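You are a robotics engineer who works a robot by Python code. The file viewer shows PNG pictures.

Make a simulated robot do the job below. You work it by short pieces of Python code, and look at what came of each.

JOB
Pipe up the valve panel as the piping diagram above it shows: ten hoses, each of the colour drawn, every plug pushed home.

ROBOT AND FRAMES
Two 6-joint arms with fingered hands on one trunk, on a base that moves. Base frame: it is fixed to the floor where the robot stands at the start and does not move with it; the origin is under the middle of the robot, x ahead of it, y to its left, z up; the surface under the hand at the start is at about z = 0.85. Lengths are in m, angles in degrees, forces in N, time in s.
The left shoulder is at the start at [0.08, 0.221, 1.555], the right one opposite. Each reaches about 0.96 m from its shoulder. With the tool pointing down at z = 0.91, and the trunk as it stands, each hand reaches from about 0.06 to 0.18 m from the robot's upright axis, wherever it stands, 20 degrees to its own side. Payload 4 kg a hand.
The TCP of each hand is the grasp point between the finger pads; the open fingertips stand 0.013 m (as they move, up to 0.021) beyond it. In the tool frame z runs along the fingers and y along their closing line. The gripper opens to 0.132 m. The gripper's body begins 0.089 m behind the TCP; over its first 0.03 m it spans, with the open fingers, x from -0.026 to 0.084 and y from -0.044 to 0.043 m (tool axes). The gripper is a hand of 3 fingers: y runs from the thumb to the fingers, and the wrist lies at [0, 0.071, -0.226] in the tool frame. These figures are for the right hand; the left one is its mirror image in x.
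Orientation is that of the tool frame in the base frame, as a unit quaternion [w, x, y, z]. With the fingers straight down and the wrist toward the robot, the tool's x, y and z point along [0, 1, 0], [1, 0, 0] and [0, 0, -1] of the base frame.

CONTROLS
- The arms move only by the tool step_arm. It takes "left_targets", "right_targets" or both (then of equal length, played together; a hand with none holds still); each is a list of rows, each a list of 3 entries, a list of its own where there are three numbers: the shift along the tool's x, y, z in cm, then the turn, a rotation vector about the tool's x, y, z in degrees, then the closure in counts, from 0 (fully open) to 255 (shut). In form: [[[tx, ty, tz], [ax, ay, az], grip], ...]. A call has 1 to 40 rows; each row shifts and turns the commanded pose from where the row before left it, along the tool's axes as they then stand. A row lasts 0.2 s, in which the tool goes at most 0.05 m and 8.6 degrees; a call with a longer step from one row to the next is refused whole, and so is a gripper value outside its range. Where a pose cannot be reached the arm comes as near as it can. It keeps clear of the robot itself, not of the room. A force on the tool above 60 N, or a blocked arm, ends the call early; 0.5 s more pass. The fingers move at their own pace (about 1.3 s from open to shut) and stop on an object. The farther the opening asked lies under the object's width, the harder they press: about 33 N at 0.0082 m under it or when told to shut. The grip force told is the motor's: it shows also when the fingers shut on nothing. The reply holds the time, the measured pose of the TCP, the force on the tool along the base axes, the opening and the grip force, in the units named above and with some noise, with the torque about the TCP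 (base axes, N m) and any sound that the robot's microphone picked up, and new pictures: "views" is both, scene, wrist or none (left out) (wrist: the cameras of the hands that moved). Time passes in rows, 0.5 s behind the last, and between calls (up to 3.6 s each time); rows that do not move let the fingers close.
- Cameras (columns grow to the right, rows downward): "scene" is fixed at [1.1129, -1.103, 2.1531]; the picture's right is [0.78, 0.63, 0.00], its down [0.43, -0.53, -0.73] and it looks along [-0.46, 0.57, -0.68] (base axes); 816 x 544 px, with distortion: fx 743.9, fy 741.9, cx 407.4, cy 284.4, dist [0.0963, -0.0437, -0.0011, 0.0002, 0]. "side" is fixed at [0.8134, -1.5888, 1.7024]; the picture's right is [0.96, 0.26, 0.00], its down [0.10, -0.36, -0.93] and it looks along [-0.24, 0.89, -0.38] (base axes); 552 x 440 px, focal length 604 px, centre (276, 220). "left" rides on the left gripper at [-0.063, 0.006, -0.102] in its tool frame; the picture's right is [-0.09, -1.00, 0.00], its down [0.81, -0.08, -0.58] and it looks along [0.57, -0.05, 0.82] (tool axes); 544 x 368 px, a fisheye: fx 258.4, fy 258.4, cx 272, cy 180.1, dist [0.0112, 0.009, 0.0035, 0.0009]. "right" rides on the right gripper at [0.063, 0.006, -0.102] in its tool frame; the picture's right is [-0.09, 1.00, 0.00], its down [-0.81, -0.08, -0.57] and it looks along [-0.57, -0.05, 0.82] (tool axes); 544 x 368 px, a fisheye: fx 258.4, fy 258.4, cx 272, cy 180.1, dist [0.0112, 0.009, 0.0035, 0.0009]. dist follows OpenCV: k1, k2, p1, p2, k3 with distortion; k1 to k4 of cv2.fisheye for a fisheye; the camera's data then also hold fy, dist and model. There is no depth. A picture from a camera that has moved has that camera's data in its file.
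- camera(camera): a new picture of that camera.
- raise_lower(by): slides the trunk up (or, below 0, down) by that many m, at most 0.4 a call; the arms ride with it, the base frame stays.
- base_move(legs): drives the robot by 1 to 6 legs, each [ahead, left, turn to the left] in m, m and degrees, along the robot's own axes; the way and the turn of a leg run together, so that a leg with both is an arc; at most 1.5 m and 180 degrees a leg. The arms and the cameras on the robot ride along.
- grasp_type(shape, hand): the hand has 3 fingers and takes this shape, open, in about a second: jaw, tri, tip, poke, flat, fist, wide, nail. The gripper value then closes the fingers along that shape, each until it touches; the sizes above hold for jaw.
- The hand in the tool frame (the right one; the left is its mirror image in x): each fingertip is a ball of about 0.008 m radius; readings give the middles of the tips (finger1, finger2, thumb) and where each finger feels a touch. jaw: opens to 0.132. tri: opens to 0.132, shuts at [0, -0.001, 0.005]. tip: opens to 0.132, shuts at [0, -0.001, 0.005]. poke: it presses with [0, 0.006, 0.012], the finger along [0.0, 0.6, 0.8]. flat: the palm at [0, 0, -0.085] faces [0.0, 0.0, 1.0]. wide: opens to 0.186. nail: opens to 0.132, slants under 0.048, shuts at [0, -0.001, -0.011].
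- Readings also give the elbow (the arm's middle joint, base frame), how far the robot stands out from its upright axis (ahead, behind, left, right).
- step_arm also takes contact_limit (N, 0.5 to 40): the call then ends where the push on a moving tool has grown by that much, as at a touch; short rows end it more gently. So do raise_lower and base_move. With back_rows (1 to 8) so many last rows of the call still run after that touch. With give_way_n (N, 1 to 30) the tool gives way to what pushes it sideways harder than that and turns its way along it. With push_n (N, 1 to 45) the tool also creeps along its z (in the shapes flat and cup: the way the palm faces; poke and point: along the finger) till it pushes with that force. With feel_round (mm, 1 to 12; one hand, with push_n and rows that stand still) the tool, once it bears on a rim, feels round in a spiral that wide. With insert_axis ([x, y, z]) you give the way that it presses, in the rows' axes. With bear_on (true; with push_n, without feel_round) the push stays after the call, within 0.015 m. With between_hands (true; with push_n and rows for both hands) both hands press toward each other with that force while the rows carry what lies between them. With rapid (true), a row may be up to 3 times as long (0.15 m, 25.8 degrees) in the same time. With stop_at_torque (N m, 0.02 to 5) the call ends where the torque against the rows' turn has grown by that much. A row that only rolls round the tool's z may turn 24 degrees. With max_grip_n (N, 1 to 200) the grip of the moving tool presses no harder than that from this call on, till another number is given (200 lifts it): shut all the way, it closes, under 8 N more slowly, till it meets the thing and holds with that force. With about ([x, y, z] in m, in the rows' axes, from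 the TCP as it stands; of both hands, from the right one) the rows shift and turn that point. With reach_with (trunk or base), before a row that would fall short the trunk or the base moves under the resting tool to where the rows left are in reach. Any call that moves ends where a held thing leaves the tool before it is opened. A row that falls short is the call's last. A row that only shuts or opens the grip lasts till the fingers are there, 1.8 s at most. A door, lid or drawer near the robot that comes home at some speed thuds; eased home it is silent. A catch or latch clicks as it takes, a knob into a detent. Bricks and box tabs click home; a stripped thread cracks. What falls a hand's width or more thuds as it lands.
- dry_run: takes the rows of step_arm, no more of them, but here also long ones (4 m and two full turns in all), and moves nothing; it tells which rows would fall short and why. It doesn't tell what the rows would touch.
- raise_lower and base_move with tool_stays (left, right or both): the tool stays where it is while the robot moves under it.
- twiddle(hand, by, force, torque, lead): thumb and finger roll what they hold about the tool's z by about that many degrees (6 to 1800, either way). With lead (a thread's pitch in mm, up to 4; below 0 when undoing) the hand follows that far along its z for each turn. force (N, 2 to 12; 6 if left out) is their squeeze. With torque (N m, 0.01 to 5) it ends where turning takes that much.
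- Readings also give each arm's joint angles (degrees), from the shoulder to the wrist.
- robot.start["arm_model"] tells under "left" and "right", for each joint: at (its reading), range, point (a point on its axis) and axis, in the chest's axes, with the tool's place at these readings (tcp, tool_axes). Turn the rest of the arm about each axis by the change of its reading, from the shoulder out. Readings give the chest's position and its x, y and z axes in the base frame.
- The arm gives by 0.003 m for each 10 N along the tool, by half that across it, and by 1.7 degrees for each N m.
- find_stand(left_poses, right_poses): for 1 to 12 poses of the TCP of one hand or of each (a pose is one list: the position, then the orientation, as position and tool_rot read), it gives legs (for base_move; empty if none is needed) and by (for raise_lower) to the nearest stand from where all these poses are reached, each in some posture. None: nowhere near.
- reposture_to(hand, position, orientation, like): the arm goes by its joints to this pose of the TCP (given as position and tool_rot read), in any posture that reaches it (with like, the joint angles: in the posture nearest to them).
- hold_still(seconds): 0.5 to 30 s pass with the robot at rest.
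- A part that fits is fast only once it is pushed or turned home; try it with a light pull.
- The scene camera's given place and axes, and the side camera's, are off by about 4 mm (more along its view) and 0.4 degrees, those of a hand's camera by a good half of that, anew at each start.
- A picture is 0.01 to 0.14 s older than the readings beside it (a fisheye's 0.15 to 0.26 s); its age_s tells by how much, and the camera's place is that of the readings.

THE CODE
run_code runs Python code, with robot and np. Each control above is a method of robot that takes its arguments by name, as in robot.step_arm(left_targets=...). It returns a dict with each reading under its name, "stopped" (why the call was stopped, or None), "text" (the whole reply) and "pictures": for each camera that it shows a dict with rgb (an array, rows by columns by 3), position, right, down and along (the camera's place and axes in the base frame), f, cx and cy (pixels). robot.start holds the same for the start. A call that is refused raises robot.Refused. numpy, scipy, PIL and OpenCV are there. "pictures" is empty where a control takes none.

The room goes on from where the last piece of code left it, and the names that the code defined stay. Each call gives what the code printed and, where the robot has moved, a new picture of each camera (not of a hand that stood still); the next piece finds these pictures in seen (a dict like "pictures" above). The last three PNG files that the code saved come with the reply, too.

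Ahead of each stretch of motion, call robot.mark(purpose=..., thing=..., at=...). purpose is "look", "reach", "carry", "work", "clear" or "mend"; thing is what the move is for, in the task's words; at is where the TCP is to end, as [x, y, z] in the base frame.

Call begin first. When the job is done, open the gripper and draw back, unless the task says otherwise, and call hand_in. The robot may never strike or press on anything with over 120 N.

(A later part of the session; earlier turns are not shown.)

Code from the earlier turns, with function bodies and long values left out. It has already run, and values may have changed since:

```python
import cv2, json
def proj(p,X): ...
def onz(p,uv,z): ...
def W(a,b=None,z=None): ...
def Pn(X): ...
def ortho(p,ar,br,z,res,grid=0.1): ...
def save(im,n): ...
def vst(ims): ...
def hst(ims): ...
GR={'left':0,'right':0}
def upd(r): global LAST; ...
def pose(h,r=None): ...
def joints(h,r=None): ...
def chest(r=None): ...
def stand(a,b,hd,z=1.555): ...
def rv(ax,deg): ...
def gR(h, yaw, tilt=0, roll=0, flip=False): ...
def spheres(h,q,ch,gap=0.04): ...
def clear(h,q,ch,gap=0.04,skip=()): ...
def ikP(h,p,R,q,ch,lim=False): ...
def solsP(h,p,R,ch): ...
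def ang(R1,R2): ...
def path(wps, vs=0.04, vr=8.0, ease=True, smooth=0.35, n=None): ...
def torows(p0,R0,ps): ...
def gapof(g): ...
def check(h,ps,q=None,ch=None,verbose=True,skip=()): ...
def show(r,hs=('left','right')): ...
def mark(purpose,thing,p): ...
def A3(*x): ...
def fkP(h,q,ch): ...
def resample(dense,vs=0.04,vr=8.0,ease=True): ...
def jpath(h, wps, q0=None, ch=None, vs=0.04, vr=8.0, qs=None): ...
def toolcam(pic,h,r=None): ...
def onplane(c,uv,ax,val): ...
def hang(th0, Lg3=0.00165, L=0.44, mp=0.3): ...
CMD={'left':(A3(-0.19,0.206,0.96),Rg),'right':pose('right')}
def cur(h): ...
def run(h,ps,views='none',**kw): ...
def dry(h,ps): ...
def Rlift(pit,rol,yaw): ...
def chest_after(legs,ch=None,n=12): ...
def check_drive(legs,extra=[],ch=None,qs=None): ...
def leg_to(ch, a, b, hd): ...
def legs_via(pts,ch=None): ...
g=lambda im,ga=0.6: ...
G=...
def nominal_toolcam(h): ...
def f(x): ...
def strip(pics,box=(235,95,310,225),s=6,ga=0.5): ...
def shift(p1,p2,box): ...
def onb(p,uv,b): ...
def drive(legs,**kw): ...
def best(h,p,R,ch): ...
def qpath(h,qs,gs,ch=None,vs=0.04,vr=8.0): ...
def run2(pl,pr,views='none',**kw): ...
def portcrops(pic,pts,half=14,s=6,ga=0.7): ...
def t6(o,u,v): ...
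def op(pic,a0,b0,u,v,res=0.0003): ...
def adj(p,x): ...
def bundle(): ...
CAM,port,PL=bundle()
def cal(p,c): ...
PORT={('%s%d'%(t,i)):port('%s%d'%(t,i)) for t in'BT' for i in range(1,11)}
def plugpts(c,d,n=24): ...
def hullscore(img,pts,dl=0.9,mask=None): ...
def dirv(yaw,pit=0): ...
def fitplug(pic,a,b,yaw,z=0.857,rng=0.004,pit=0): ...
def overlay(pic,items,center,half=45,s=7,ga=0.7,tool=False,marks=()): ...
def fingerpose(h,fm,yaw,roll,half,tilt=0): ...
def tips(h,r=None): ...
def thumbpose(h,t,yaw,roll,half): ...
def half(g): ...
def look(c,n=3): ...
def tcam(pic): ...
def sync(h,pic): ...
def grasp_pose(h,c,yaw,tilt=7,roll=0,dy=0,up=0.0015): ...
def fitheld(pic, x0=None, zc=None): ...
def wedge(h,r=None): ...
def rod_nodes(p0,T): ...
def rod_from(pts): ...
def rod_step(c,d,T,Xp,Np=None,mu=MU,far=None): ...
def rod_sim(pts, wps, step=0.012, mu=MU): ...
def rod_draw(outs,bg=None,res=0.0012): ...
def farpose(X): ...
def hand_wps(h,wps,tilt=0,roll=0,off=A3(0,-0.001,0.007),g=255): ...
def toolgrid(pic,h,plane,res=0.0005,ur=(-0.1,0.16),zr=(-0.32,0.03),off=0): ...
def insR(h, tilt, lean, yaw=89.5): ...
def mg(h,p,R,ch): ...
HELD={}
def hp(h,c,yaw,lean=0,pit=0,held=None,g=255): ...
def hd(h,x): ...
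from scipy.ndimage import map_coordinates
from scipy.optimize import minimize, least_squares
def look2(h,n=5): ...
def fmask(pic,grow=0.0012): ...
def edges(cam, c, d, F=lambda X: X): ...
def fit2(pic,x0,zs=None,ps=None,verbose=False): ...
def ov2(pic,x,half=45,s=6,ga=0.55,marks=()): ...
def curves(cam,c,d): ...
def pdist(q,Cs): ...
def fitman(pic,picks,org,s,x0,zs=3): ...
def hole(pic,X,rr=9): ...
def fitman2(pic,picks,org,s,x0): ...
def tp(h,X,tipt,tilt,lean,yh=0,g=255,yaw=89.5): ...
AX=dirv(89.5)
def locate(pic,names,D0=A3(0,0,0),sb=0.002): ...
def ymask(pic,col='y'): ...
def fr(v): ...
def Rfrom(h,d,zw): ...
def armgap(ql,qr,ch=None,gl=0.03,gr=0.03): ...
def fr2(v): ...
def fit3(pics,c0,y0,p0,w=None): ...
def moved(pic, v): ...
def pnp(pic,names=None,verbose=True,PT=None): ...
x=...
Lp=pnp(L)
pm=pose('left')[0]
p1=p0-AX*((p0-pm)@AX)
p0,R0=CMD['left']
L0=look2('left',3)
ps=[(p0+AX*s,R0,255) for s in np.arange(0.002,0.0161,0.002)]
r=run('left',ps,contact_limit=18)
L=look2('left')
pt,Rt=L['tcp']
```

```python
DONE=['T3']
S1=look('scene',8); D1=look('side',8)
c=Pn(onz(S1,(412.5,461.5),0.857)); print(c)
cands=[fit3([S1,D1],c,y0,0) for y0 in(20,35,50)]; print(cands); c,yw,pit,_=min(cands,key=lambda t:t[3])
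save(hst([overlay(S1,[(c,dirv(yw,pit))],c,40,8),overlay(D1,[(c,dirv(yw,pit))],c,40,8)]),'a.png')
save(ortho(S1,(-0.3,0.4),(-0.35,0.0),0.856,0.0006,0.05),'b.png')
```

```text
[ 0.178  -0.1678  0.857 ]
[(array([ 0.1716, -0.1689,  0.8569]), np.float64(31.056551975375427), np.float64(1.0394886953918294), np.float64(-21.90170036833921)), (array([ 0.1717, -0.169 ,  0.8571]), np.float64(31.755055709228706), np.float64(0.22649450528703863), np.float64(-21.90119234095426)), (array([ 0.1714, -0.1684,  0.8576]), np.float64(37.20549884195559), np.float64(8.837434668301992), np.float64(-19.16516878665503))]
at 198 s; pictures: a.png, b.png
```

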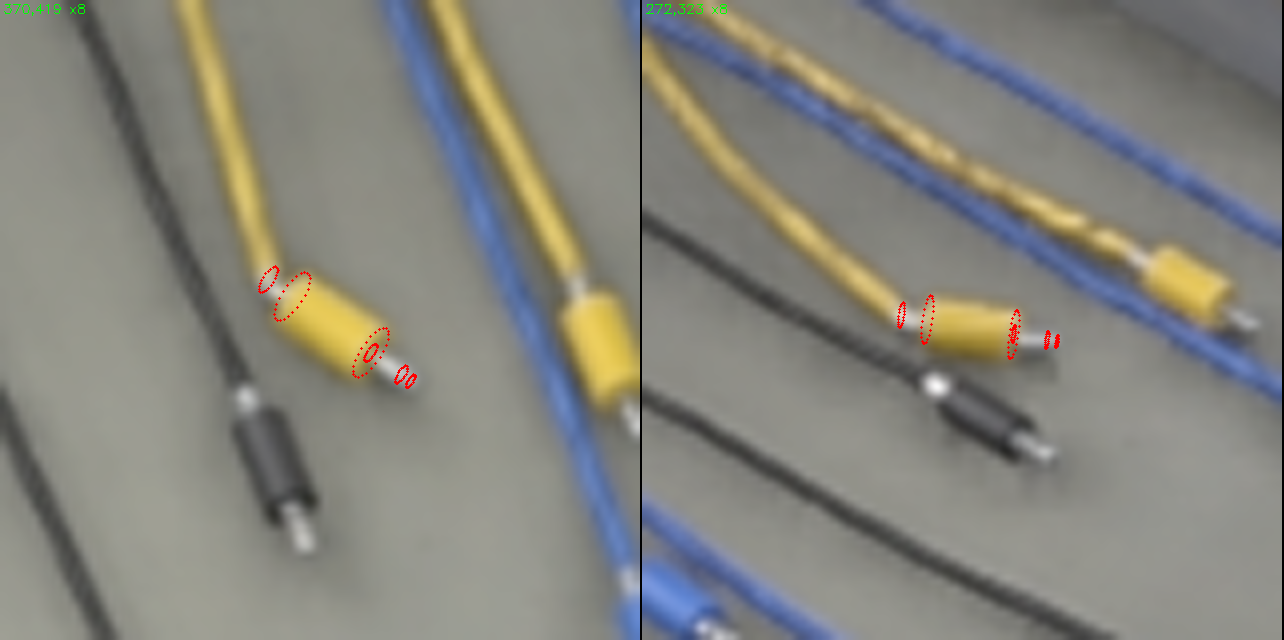

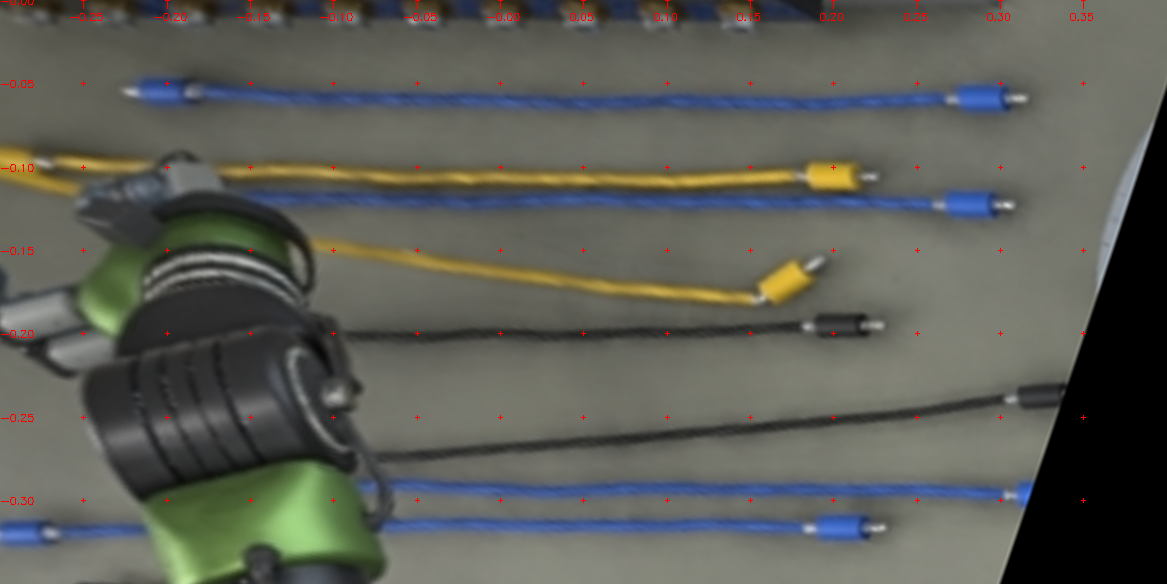

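```python
XO=0.0055
def gpose(h,c,yaw,tilt=2,roll=0,dy=0,up=0.0,xo=None,pit=0):
    xo=XO if xo is None else xo
    R=rv(dirv(yaw,pit),roll)@gR(h,yaw,tilt+pit,0); sx=1 if h=='left' else -1
    return c-R@A3(sx*xo,-0.0005+dy,0.005)+A3(0,0,up),R
pl,Rl=pose('left')[0]-AX*0.000,CMD['left'][1]; CMD['left']=(pl+AX*0.004,Rl)   # the aim lies about 4 mm ahead (11 N)
parkL=(A3(-0.29,-0.15,1.10),insR('left',8,25),200)
psl=[(pl,Rl,255),(pl,Rl,212),(pl,Rl,205)]+jpath('left',[(pl,Rl,205),(pl-Rl[:,2]*0.03-AX*0.008,Rl,200),parkL],vs=0.03)
pg,Rg=gpose('right',c,yw,2,0); pre=(pg+A3(0,0,0.035),Rg,198)
qe=best('right',pre[0],Rg,chest()); print(qe)
psr=qpath('right',[qe],[198])
ol=check('left',psl,skip=(('finger','topports'),('tip','topports'),('finger','topblk'))); orr=check('right',psr); print(np.round([p[0] for p in psr[::2]],3))
print(clear('right',best('right',pg,Rg,chest()),chest()),best('right',pg,Rg,chest()))
```

```text
[ -10.8123   13.7191   64.0536  -15.3637 -114.9891  -20.7672]
left n 12 ikerr 0.0000 margin 3.3@4 [  -8.   19.   93.  -22. -112.  -92.] maxstep 5 clear 0.007 tip-topblk@0 end [  13.    5.  111.  -14. -106. -105.]
right n 19 ikerr 0.0000 margin 0.0@18 [ -11.   14.   64.  -15. -115.  -21.] maxstep 6 clear 0.026 wrist-topports@18 end [ -11.   14.   64.  -15. -115.  -21.]
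[[-0.062 -0.196  1.057]
 [-0.055 -0.188  1.022]
 [-0.041 -0.179  0.987]
 [-0.021 -0.17   0.956]
 [ 0.005 -0.163  0.929]
 [ 0.036 -0.159  0.908]
 [ 0.071 -0.158  0.894]
 [ 0.109 -0.161  0.888]
 [ 0.147 -0.167  0.891]
 [ 0.166 -0.171  0.897]]
(np.float64(0.014570588433076875), 'wrist', 'topports') [ -10.8183   16.4697   53.8392  -14.6028 -107.7796  -18.6902]
at 198 s; pictures: none, as the robot has not moved
```

```python
pg,Rg=gpose('right',c,yw,2,0); Rh=gR('right',yw,2,4); pre=(pg+A3(0,0,0.028),Rh,205)
w1=(A3(0.05,-0.175,1.02),gR('right',65,8,40),190); w2=(A3(0.155,-0.172,0.935),gR('right',40,3,16),200)
psr=jpath('right',[cur('right'),w1,w2,pre],vs=0.035,vr=8); orr=check('right',psr); print(np.round([p[0] for p in psr[::2]],3))
if orr['margin']>1 and orr['clear']>0.01:
    mark('reach','yellow hose, second plug',pre[0])
    r=run2(psl,psr); show(r)
```

```text
right n 19 ikerr 0.0000 margin 3.4@18 [ -10.   11.   67.  -14. -112.  -21.] maxstep 10 clear 0.037 wrist-topports@18 end [ -10.   11.   67.  -14. -112.  -21.]
[[-0.063 -0.201  1.062]
 [-0.058 -0.213  1.051]
 [-0.046 -0.217  1.038]
 [-0.026 -0.212  1.027]
 [ 0.001 -0.2    1.02 ]
 [ 0.037 -0.182  1.018]
 [ 0.087 -0.166  1.005]
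 [ 0.138 -0.169  0.961]
 [ 0.161 -0.171  0.912]
 [ 0.166 -0.171  0.89 ]]
left p [-0.289  -0.1536  1.1003] F [0.1195 0.5529 0.1   ] M [-0.0084 -0.0054  0.01  ] gap 0.028 gf 0.0 q [  13.1    3.4  113.6  -13.9 -105.8 -104.6]
right p [ 0.1665 -0.1705  0.8923] F [-0.7584  1.1768 -0.2   ] M [0.006  0.0276 0.01  ] gap 0.0255 gf 0.1 q [ -10.5   10.3   69.3  -14.2 -112.5  -20.5]
t 202.2 chest [-0.0067 -0.6363  1.5849] {'stopped': None, "left joints allow a turn about the tool's z of": [70.0, -10.0], "right joints allow a turn about the tool's z of": [200.0, -150.0]}
at 202 s; pictures: scene, right, left, side
```

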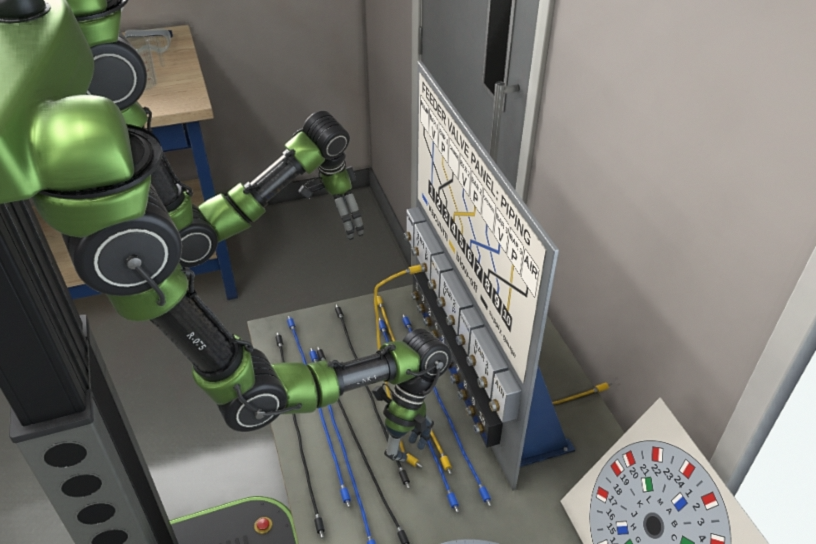

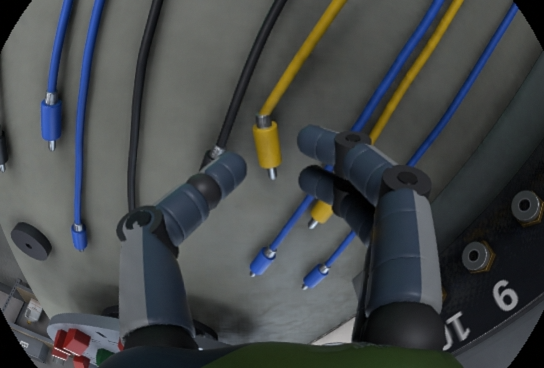

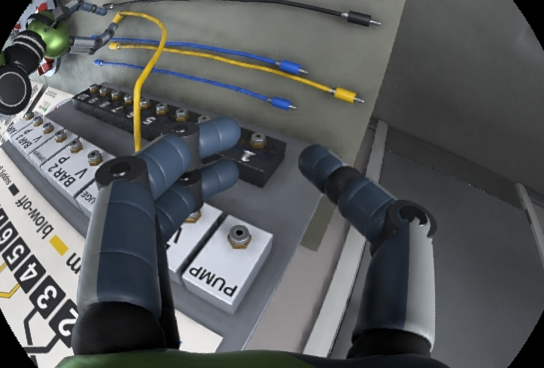

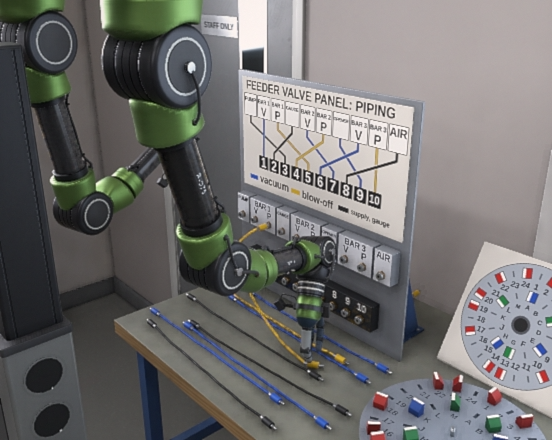

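```python
Rr=look2('right'); sync('right',Rr); pt,Rt=Rr['tcp']; print(pt,pose('right')[0])
c,yw=fitplug(Rr,c[0],c[1],yw,rng=0.005); print(c,yw)
for uv in[(218,150),(228,125),(240,95)]: print(Pn(onz(Rr,uv,0.856)))
save(overlay(Rr,[(c,dirv(yw))],c,70,6),'a.png')
```

```text
[ 0.1664 -0.1718  0.8923] [ 0.1665 -0.1705  0.8923]
[ 0.1716 -0.17    0.857 ] 34.96639091449164
[ 0.1878 -0.1963  0.856 ]
[ 0.1694 -0.1965  0.856 ]
[ 0.1495 -0.1969  0.856 ]
at 202 s; pictures: a.png
```

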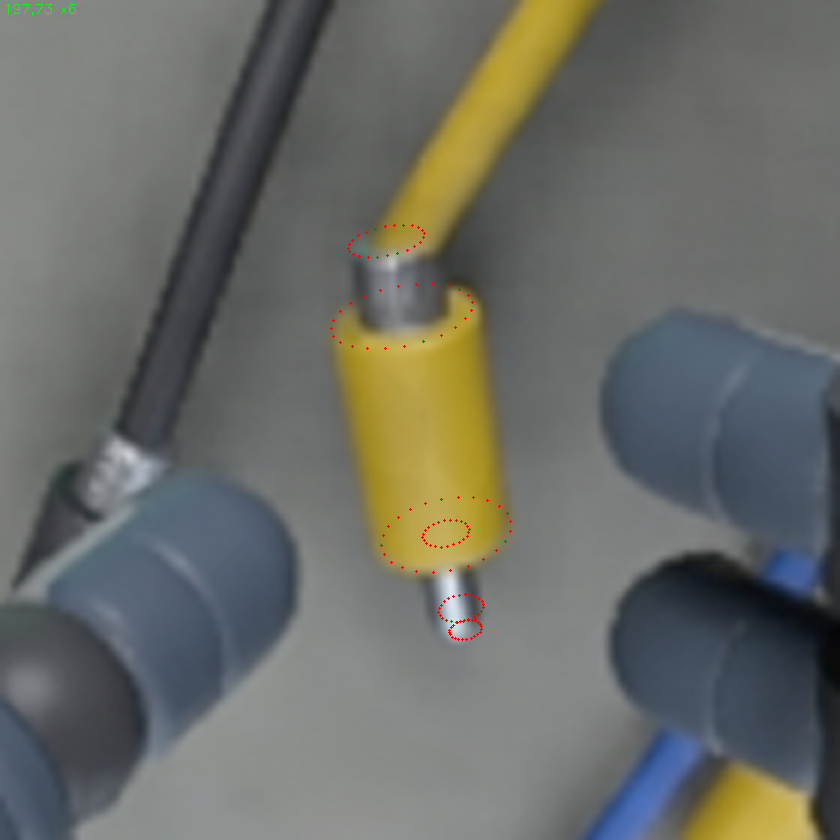

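```python
def feat(pic,col):
    im=pic['rgb'].astype(float); R_,G_,B_=im[...,0],im[...,1],im[...,2]
    if col=='y': return ((R_+G_)/2-B_)/(R_+G_+B_+30)*300
    if col=='b': return (B_-R_)/(R_+G_+B_+30)*300
    return -im.mean(2)
def edges2(cam,c,d,F):
    o=Pn(cam['position']) if F is W else cam['position']
    v=o-c; v=v-d*(v@d); D=np.linalg.norm(v); v/=D; u=np.cross(d,v); rad=lambda t:np.cos(t)[:,None]*v+np.sin(t)[:,None]*u
    P=[];I=[];K=[]; t0=np.arccos(0.007/D)
    for sg in(1,-1):
        s=np.linspace(-0.011,0.011,14)[:,None]; P.append(c+s*d+0.007*rad(np.full(14,sg*t0))); I.append(c+s*d); K+=['side']*14
    T=np.radians(np.linspace(-60,60,13)); P.append(c+0.0127*d+0.0068*rad(T)); I.append(np.tile(c+0.0127*d,(13,1))); K+=['front']*13
    for sg in(1,-1):
        T=sg*np.radians(np.linspace(105,130,3)); P.append(c-0.0127*d+0.0068*rad(T)); I.append(np.tile(c-0.0127*d,(3,1))); K+=['rear']*3
    T=np.radians(np.linspace(-50,50,9)); P.append(c-0.013*d+0.0044*rad(T)); I.append(c-0.013*d+0.007*rad(T)); K+=['ferb']*9
    uv=proj(cam,F(np.vstack(P))); inn=proj(cam,F(np.vstack(I)))-uv; N=np.zeros_like(uv); j=0
    for p in P:
        t=np.gradient(uv[j:j+len(p)],axis=0); N[j:j+len(p)]=np.c_[t[:,1],-t[:,0]]; j+=len(p)
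    N/=np.linalg.norm(N,axis=1)[:,None]; N*=np.sign((N*inn).sum(1))[:,None]   # N points into the body's colour
    return uv,N,np.array(K)
def efit(cam,img,posef,x0,F,prior=None,mask=None,rngs=(5,3,2,1.5)):
    x=np.r_[np.array(x0,float),0.3]
    for rg in rngs:
        uv,N,K=edges2(cam,*posef(x[:-1]),F); t=np.arange(-rg-1,rg+1.01,0.25); Q=uv[:,None]+t[None,:,None]*N[:,None]-x[-1]*N[:,None]
        pr=map_coordinates(img,[Q[...,1],Q[...,0]],order=3,mode='nearest',prefilter=False); g_=pr[:,8:]-pr[:,:-8]; tt=t[4:-4]
        gm=g_.max(1); w_=np.clip(g_-0.7*gm[:,None],0,None)*(np.abs(tt[None]-tt[g_.argmax(1)][:,None])<1.6); te=(w_*tt).sum(1)/np.maximum(w_.sum(1),1e-9); E=uv+(te-x[-1])[:,None]*N
        w=np.clip(gm/np.percentile(gm,70),0,1)*(gm>0)
        if mask is not None: w=w*(1-map_coordinates(mask,[E[:,1],E[:,0]],order=1,mode='nearest'))
        def f(x):
            u2,_,_=edges2(cam,*posef(x[:-1]),F); e=((E-u2)*N).sum(1)+x[-1]
            return np.r_[w*e/0.4,(x[-1]-0.3)/0.7,prior(x[:-1]) if prior else []]
        o=least_squares(f,x,loss='soft_l1'); x=o.x
    return x[:-1],dict(bloom=round(x[-1],2),rms=round(float(np.sqrt((o.fun[:len(w)]**2).sum()/(w**2).sum())*0.4),2),E=E,w=w)
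def fitT(pic,c,yaw,col,z=0.857,pit=0,coarse=True):
    if coarse: c,yaw=fitplug(pic,c[0],c[1],yaw,z=z,rng=0.005,pit=pit)
    m=cv2.GaussianBlur(fmask(pic,0.0005).astype(np.float32),(0,0),0.7) if 'tips' in pic else None
    x,inf=efit(pic,feat(pic,col),lambda x:(A3(x[0]/1000,x[1]/1000,z),dirv(x[2],pit)),[c[0]*1000,c[1]*1000,yaw],W,mask=m)
    return A3(x[0]/1000,x[1]/1000,z),x[2],inf
def fitH(pic,x0,col,zs=0.3,ps=4):
    h=pic['name']; x0=np.array(x0,float)
    return efit(tcam(pic),feat(pic,col),lambda x:hd(h,x),x0,lambda X:X,prior=lambda x:[(x[2]-x0[2])/zs,(x[4]-x0[4])/ps])
def ovE(pic,c,d,inf,tool=False,half=45,s=6,marks=(),ga=0.6):
    cam=tcam(pic) if tool else pic; F=(lambda X:X) if tool else W
    uv=proj(cam,F(c+0.005*d)); x0=int(np.clip(uv[0]-half,0,544-2*half));y0=int(np.clip(uv[1]-half,0,368-2*half))
    im=cv2.resize(G(pic['rgb'],ga)[y0:y0+2*half,x0:x0+2*half],None,fx=s,fy=s,interpolation=cv2.INTER_CUBIC); T=lambda q:tuple(int(round(v)) for v in (q-[x0,y0]+.5)*s-.5)
    for q in edges2(cam,c,d,F)[0]: cv2.circle(im,T(q),1,(255,0,0),-1)
    if inf:
        for q,w in zip(inf['E'],inf['w']):
            if w>0.3: cv2.circle(im,T(q),1,(0,255,255),-1)
    o=cam['position'] if tool else Pn(cam['position']); S_=c+0.023*d; q=T(proj(cam,F(S_))); cv2.circle(im,q,int(s*cam['f']*0.003/np.linalg.norm(S_-o)),(255,0,255),1)
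    for X in marks: cv2.drawMarker(im,T(proj(pic,W(X))),(0,255,0),cv2.MARKER_CROSS,11,1)
    cv2.putText(im,'%d,%d x%d'%(x0,y0,s),(3,13),0,0.45,(0,255,0),1); return im
c,yw,inf=fitT(Rr,c,yw,'y'); print(c,yw,inf['bloom'],inf['rms'])
xh,inf2=fitH(L,[6,0,3.5,0,2],'y'); print(xh,inf2['bloom'],inf2['rms'])
save(hst([ovE(Rr,c,dirv(yw),inf,s=8),ovE(L,*hd('left',xh),inf2,True,s=8)]),'a.png')
```

```text
[ 0.1718 -0.17    0.857 ] 32.79135724270802 0.49 0.31
[ 7.4135  0.0318  3.4644 -2.9215 -3.219 ] 0.64 0.55
at 202 s; pictures: a.png
```

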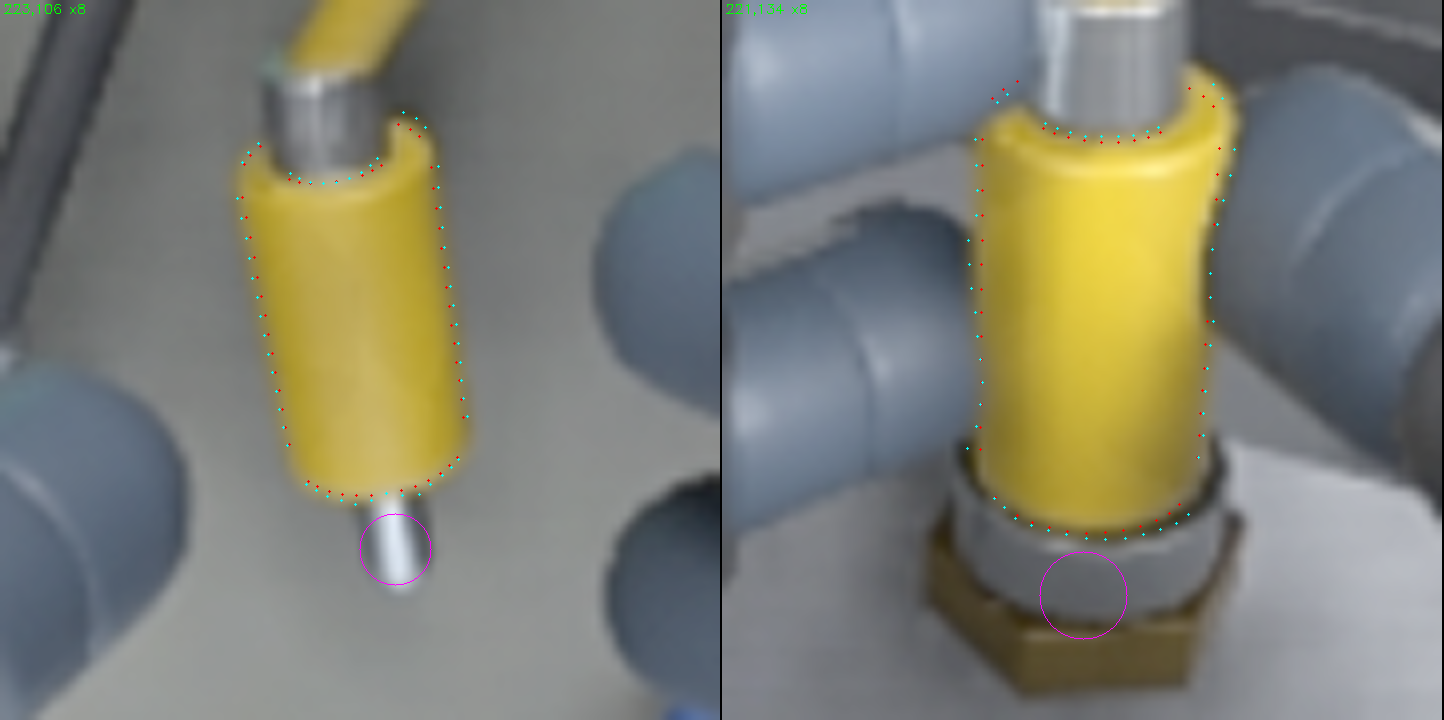

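```python
xh,inf2=fitH(L,[6,0,3.5,0,2.5],'y',zs=30,ps=0.1); print(xh,inf2['bloom'],inf2['rms'])
Lp=pnp(L); pp_,Rp_=Lp['tcp']; cs=PORT['T3']-0.013*AX; print('pnp tool',Rp_.T@(cs-pp_)*1000,Rp_.T@AX); print('read tool',L['tcp'][1].T@(cs-L['tcp'][0])*1000)
print(CAM)
im=ovE(Lp,cs,AX,None,half=75,s=5)
tc=tcam(L); uv=proj(Lp,W(cs+0.005*AX)); x0,y0=int(uv[0]-75),int(uv[1]-75)
for t in L['tips']:
    q=(proj(tc,t)-[x0,y0]+.5)*5-.5; cv2.circle(im,(int(q[0]),int(q[1])),int(5*258*0.008/np.linalg.norm(t-tc['position'])),(0,255,0),1)
im2=ovE(Rr,c,dirv(yw),None,half=75,s=5); tc=tcam(Rr); uv=proj(Rr,W(c+0.005*dirv(yw))); x0,y0=int(uv[0]-75),int(uv[1]-75)
for t in Rr['tips']:
    q=(proj(tc,t)-[x0,y0]+.5)*5-.5; cv2.circle(im2,(int(q[0]),int(q[1])),int(5*258*0.008/np.linalg.norm(t-tc['position'])),(0,255,0),1)
save(hst([im,im2]),'a.png')
```

```text
[-1.7946  0.5734 -9.5437 -2.7519  2.5049] -1.3 0.5
pnp [-1.   0.7 -2.7] [-0.05  0.05  0.14] sd [1.  0.6 0.4] {'B1': (0.5, 0.1), 'B2': (0.6, 0.1), 'B3': (0.5, -0.0), 'T1': (-1.7, -0.4), 'T5': (-0.4, -0.0), 'T6': (-0.2, 0.2)}
pnp tool [5.2298 0.1821 1.951 ] [ 0.9995 -0.0143  0.027 ]
read tool [ 5.8435 -2.0101  4.1828]
{'left': array([ 0.0016,  0.0015, -0.0005, -0.0004,  0.0024,  0.0004]), 'right': array([-0.0002, -0.0016, -0.0054, -0.0003, -0.0011, -0.0003]), 'side': array([-0.0006,  0.0047, -0.0071,  0.0025, -0.004 , -0.0051]), 'scene': array([ 0.001 ,  0.0003, -0.0006, -0.0029,  0.0026,  0.0042])}
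at 202 s; pictures: a.png
```

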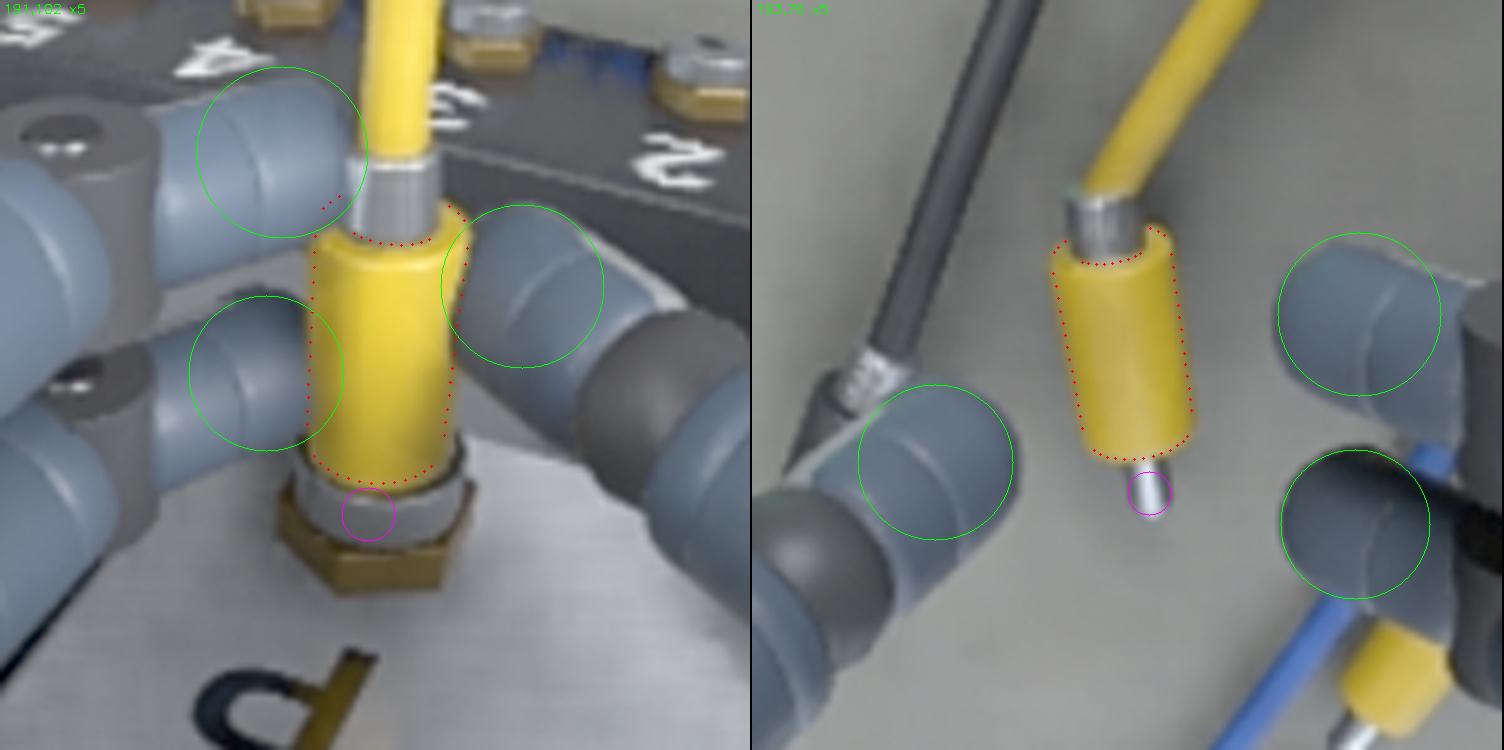

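```python
pg,Rg=gpose('right',c,yw,2,0,dy=-0.001,up=0.003); pa,_=gpose('right',c,yw,2,0,dy=-0.004,up=0.010)
mark('reach','yellow hose, second plug',pg)
ps=path([cur('right'),(pa,Rg,213)],vs=0.01)+path([(pa,Rg,213),(pg,Rg,213)],vs=0.003,ease=False)
o=check('right',ps)
r=run('right',ps,contact_limit=5); show(r,['right']); print(tips('right'),wedge('right'))
```

```text
right n 8 ikerr 0.0000 margin 3.1@0 [ -10.   11.   67.  -14. -112.  -21.] maxstep 4 clear 0.015 wrist-topports@4 end [ -11.   16.   56.  -16. -108.  -20.]
right p [ 0.166  -0.1699  0.8644] F [-0.9022  0.8462  3.    ] M [-0.0445 -0.0049  0.    ] gap 0.0228 gf 0.0 q [ -11.2   15.4   56.6  -15.5 -109.   -20.6]
t 204.2 chest [-0.0072 -0.6361  1.585 ] {'stopped': None, 'right_touch': [[0.0155, 0.0189, 0.0147], None, [-0.0011, -0.0267, 0.0078]], "right joints allow a turn about the tool's z of": [200.0, -150.0]}
[[ 0.1453 -0.1593  0.8572]
 [ 0.1657 -0.1472  0.8603]
 [ 0.1765 -0.1864  0.8604]] [(81, np.float64(3.7)), None, (28, np.float64(-1.4))]
at 204 s; pictures: scene, right, side
```

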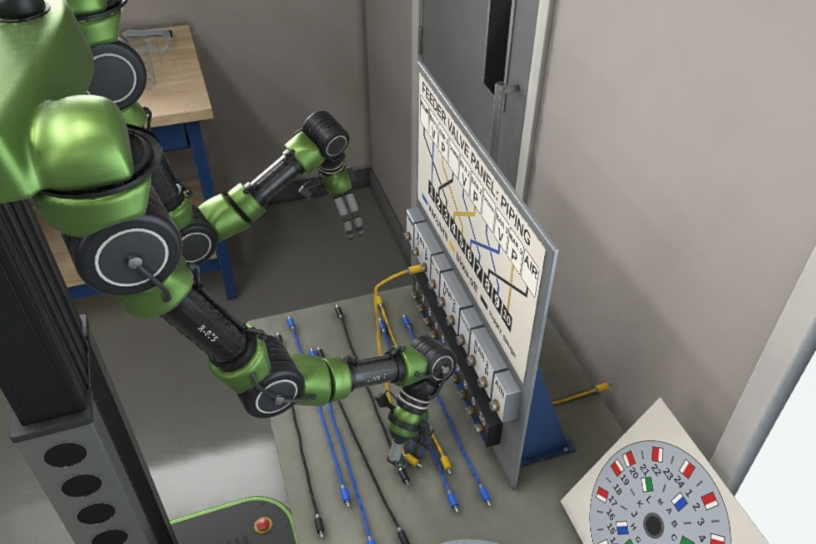

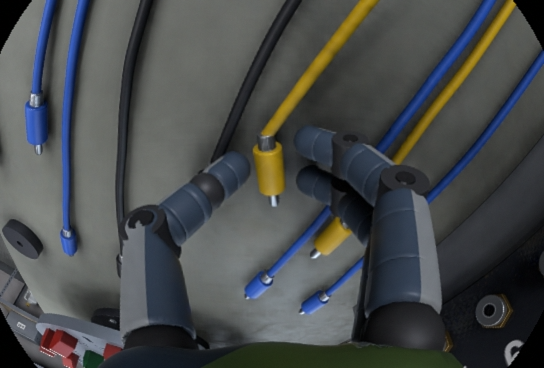

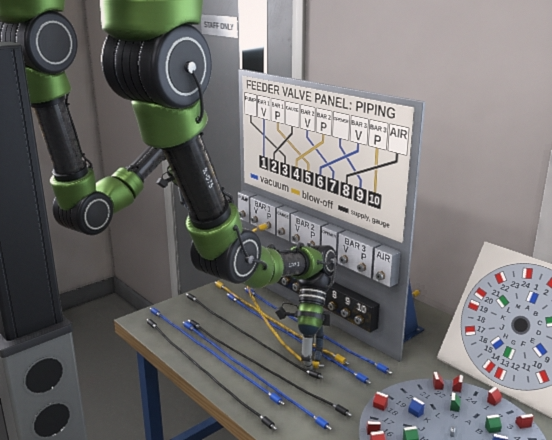

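```python
Rr=look2('right'); sync('right',Rr); pt,Rt=Rr['tcp']
c,yw,inf=fitT(Rr,c,yw,'y'); print(c,yw,inf['bloom'],inf['rms'],'tool',Rt.T@(c-pt)*1000,Rt.T@dirv(yw),pt)
save(ovE(Rr,c,dirv(yw),inf,half=70,s=6),'a.png')
```

```text
[ 0.1706 -0.1689  0.857 ] 33.0562389678965 0.67 0.37 tool [-5.3623 -2.1068  9.7259] [-0.9995  0.0024  0.0304] [ 0.1647 -0.1703  0.8666]
at 204 s; pictures: a.png
```

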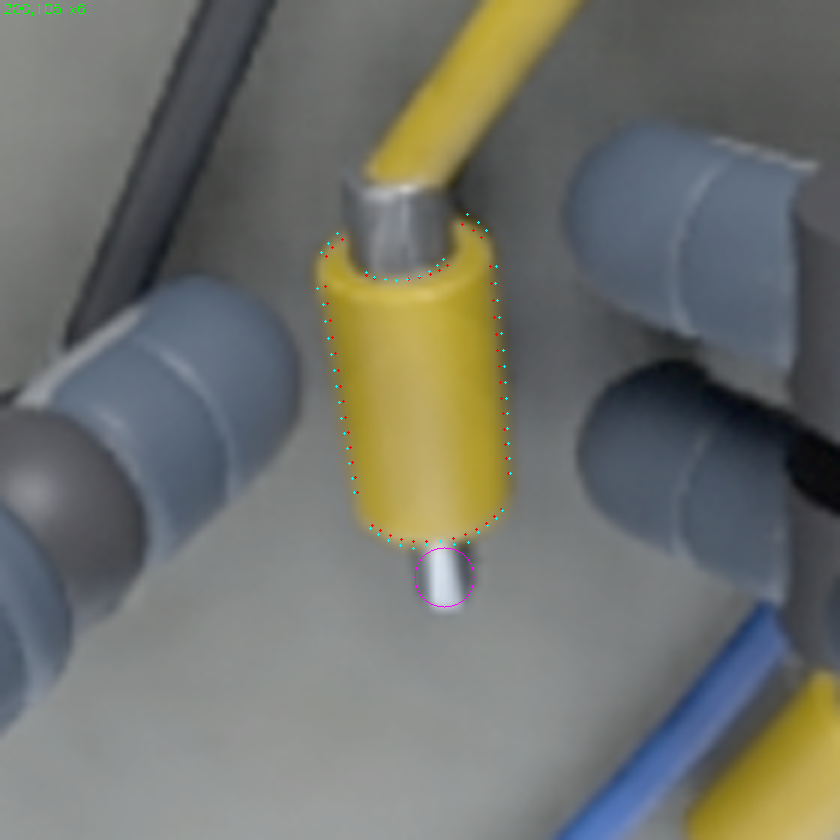

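```python
Rn=gR('right',yw,1,1); pn=pt+Rt@A3(0.0012,-0.001,0)
rows=torows(pt,Rt,[(pn,Rn,213)])+[[[0,0,0],[0,0,0],213]]*2+[[[0,0,0],[0,0,0],255]]
r=upd(robot.step_arm(right_targets=rows,push_n=5,max_grip_n=8)); GR['right']=255; CMD['right']=pose('right'); show(r,['right']); print(r['right_fingertips'],wedge('right'))
p0,R0=CMD['right']
mark('carry','yellow hose, plug to port 5',PORT['B5']+A3(0,-0.04,0))
r=run('right',path([cur('right'),(p0+A3(-0.003,0,0.022),R0,255)],vs=0.008,ease=False)); show(r,['right']); print(r['right_fingertips'],wedge('right'))
Rr=look2('right'); xh,inf=fitH(Rr,[-5.5,-0.5,6,0,1],'y',ps=2); print(xh,inf['bloom'],inf['rms'])
save(ovE(Rr,*hd('right',xh),inf,True,half=70,s=6),'a.png')
```

```text
right p [ 0.1659 -0.1704  0.865 ] F [-0.3194  0.8649  4.2   ] M [-0.0355  0.0366 -0.02  ] gap 0.0079 gf 7.8 q [ -10.8   14.6   57.9  -15.  -108.8  -21.3]
t 205.7 chest [-0.0073 -0.6363  1.5849] {'stopped': None, 'left_mean force': [-0.01, -0.03, -0.08], 'right_mean force': [0.2, 0.78, 4.73], 'right_touch': [[0.0138, 0.0101, 0.0122], [-0.0103, 0.006, 0.0063], [0.0013, -0.0125, 0.01]], "right joints allow a turn about the tool's z of": [200.0, -150.0]}
[[0.0114, 0.0122, 0.0061], [-0.0122, 0.013, 0.0061], [-0.0003, -0.0145, 0.0056]] [(71, np.float64(2.4)), (2, np.float64(1.9)), (66, np.float64(1.6))]
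right p [ 0.1626 -0.1727  0.8848] F [-1.0218  0.2933  0.1   ] M [-0.0192  0.0114 -0.01  ] gap 0.0078 gf 5.4 q [ -11.2   13.    63.7  -15.2 -113.   -22.1]
t 206.9 chest [-0.0068 -0.636   1.5849] {'stopped': None, 'right_touch': [[0.0074, 0.0077, 0.0059], [-0.0111, 0.0064, 0.0058], [-0.0008, -0.0065, 0.0054]], "right joints allow a turn about the tool's z of": [200.0, -150.0]}
[[0.0114, 0.0122, 0.0061], [-0.0122, 0.0117, 0.0053], [0.0006, -0.0129, 0.0041]] [(-3, np.float64(-4.0)), (5, np.float64(1.1)), (11, np.float64(-1.4))]
[-4.9884 -0.5691  5.9447 -6.1325 -0.2287] -0.42 0.63
at 207 s; pictures: scene, right, side, a.png
```

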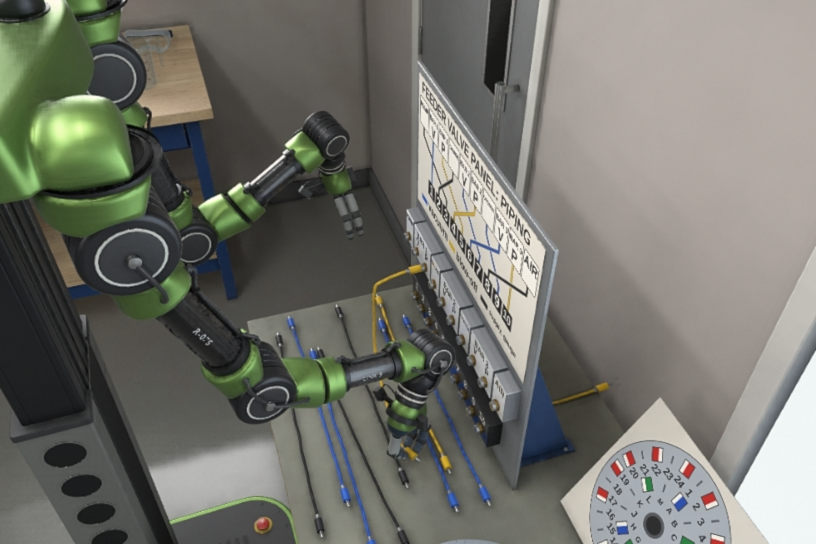

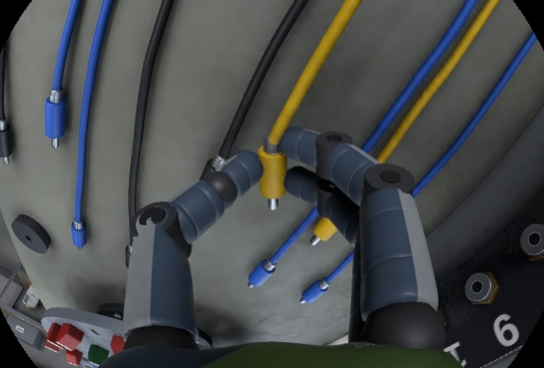

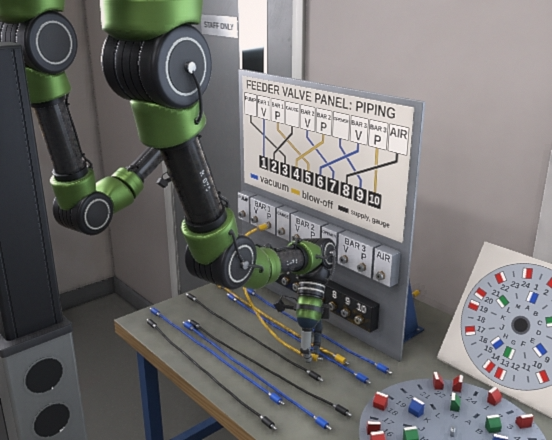

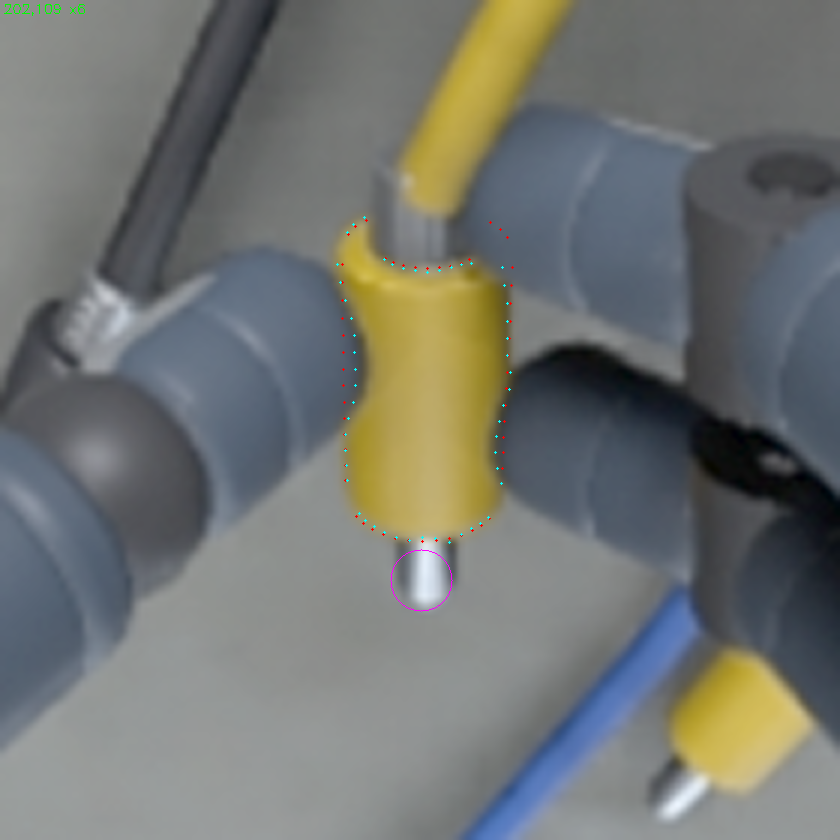

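```python
sync('right',Rr); HELD['right']=hd('right',[-5,-0.5,6,-5,0.5]); cc,dd=HELD['right']; tipt=cc+0.026*dd
B5=PORT['B5']; goal=tp('right',B5-0.012*AX,tipt,4.5,13,-5)
wps=[cur('right'),hp('right',A3(0.135,-0.185,0.92),65,10,3),hp('right',A3(0.04,-0.16,0.945),95,14,4),hp('right',A3(-0.022,-0.11,0.936),92,13,4),goal]
ps=jpath('right',wps,vs=0.025,vr=6); o=check('right',ps); print(min(armgap(joints('left'),q) for q in o['Q']))
w=tp('right',B5+0.013*AX,tipt,4.5,13,-5); q=best('right',w[0],w[1],chest()); S_,N_=spheres('right',q,chest(),0.012)
for s_,n_ in zip(S_,N_):
    if n_ in('wrist','flange','hand'): print(n_,s_)
```

```text
right n 19 ikerr 0.0000 margin 3.0@0 [ -11.   13.   64.  -16. -112.  -24.] maxstep 8 clear 0.017 flange-topports@18 end [-29.  23.  59. -26. -90. -60.]
(np.float64(0.158), 'finger', 'wrist')
wrist [-0.0592 -0.0941  1.1628  0.05  ]
wrist [-0.0293 -0.0742  1.1805  0.05  ]
flange [-0.0262 -0.0796  1.1363  0.04  ]
flange [-0.0129 -0.0763  1.1098  0.037 ]
flange [-0.0004 -0.0731  1.0844  0.036 ]
hand [ 0.0158 -0.0678  1.0399  0.03  ]
hand [ 0.0192 -0.069   1.0544  0.03  ]
hand [-0.0192 -0.0707  1.0478  0.03  ]
hand [-0.0158 -0.0719  1.0624  0.03  ]
at 207 s; pictures: none, as the robot has not moved
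```

```python
goal=tp('right',B5-0.012*AX,tipt,2.5,11,-5)
wps=[cur('right'),hp('right',A3(0.135,-0.185,0.92),65,10,3),hp('right',A3(0.04,-0.16,0.945),95,13,4),hp('right',A3(-0.022,-0.11,0.936),92,11,3),goal]
ps=jpath('right',wps,vs=0.025,vr=6); o=check('right',ps)
mark('carry','yellow hose, plug to port 5',goal[0])
r=run('right',ps,max_grip_n=9); show(r,['right']); print(r['right_fingertips'],wedge('right'))
```

```text
right n 19 ikerr 0.0000 margin 3.1@0 [ -11.   13.   64.  -16. -112.  -24.] maxstep 9 clear 0.012 flange-topports@18 end [-30.  26.  55. -27. -92. -61.]
right p [-0.0264 -0.0862  0.9394] F [ 1.0815 -0.0168  0.3   ] M [0.0144 0.0331 0.02  ] gap 0.0067 gf 6.4 q [-29.7  24.4  57.9 -27.2 -92.6 -61.5]
t 211.9 chest [-0.0071 -0.6356  1.5847] {'stopped': None, 'right_touch': [[0.0085, 0.0074, 0.0056], [-0.0109, 0.0063, 0.0059], [-0.001, -0.0062, 0.0055]], "right joints allow a turn about the tool's z of": [240.0, -100.0]}
[[0.0114, 0.0122, 0.0061], [-0.0115, 0.0111, 0.0058], [0.0006, -0.0129, 0.0041]] [(-6, np.float64(-2.9)), (1, np.float64(0.6)), (12, np.float64(-1.6))]
at 212 s; pictures: scene, right, side
```

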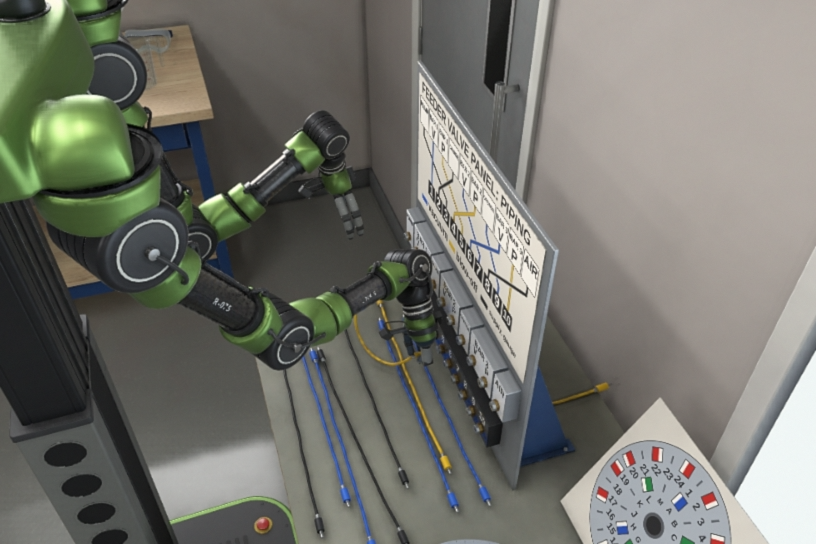

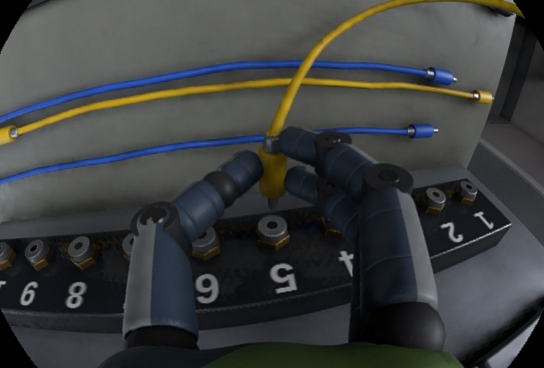

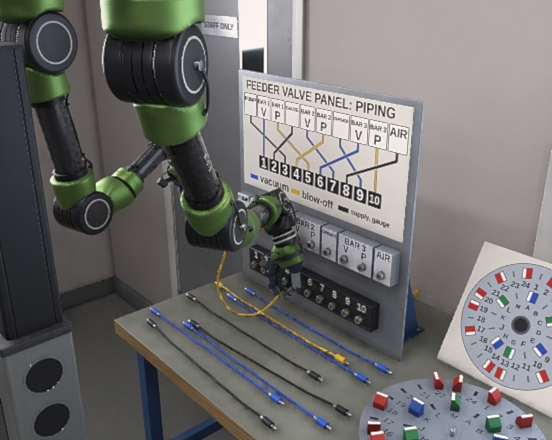

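```python
def fitH(pic,x0,col,zs=0.3,ps=2,usemask=True):
    h=pic['name']; x0=np.array(x0,float); m=cv2.GaussianBlur(fmask(pic,0.0).astype(np.float32),(0,0),0.7)*0.8 if usemask else None
    return efit(tcam(pic),feat(pic,col),lambda x:hd(h,x),x0,lambda X:X,prior=lambda x:[(x[2]-x0[2])/zs,(x[4]-x0[4])/ps],mask=m)
Rr=look2('right'); sync('right',Rr); Rp=pnp(Rr); pp_,Rp_=Rp['tcp']; print(Rr['tcp'][0],pp_)
xh,inf=fitH(Rr,[-5,-0.5,6,-5,0.5],'y'); print(xh,inf['bloom'],inf['rms']); cc,dd=hd('right',xh); tipt=cc+0.026*dd
Hh=onb(Rp,hole(Rp,B5)[0],B5[1]); print('hole',(Hh-B5)*1000,'tip-hole',(pp_+Rp_@tipt-Hh)*1000,'dir',Rp_@dd)
save(ovE(Rp,pp_+Rp_@cc,Rp_@dd,inf,half=65,s=7,marks=[Hh]),'a.png')
```

```text
pnp [ 0.3 -1.3 -1.2] [-0.03 -0.04  0.07] sd [0.6 0.5 0.5] {'B1': (0.1, -0.1), 'B2': (-0.1, 0.7), 'B5': (0.4, -0.1), 'B6': (-1.0, -0.9), 'B8': (0.1, 0.1), 'B9': (0.0, 0.2)}
[-0.0273 -0.0861  0.9402] [-0.0271 -0.0874  0.939 ]
[-4.596  -0.5801  6.0227 -5.5359  1.4551] -0.23 0.27
hole [ 0.2514 -0.      0.06  ] tip-hole [ -0.3788 -14.5717   0.2405] dir [0.0206 0.9996 0.017 ]
at 212 s; pictures: a.png
```

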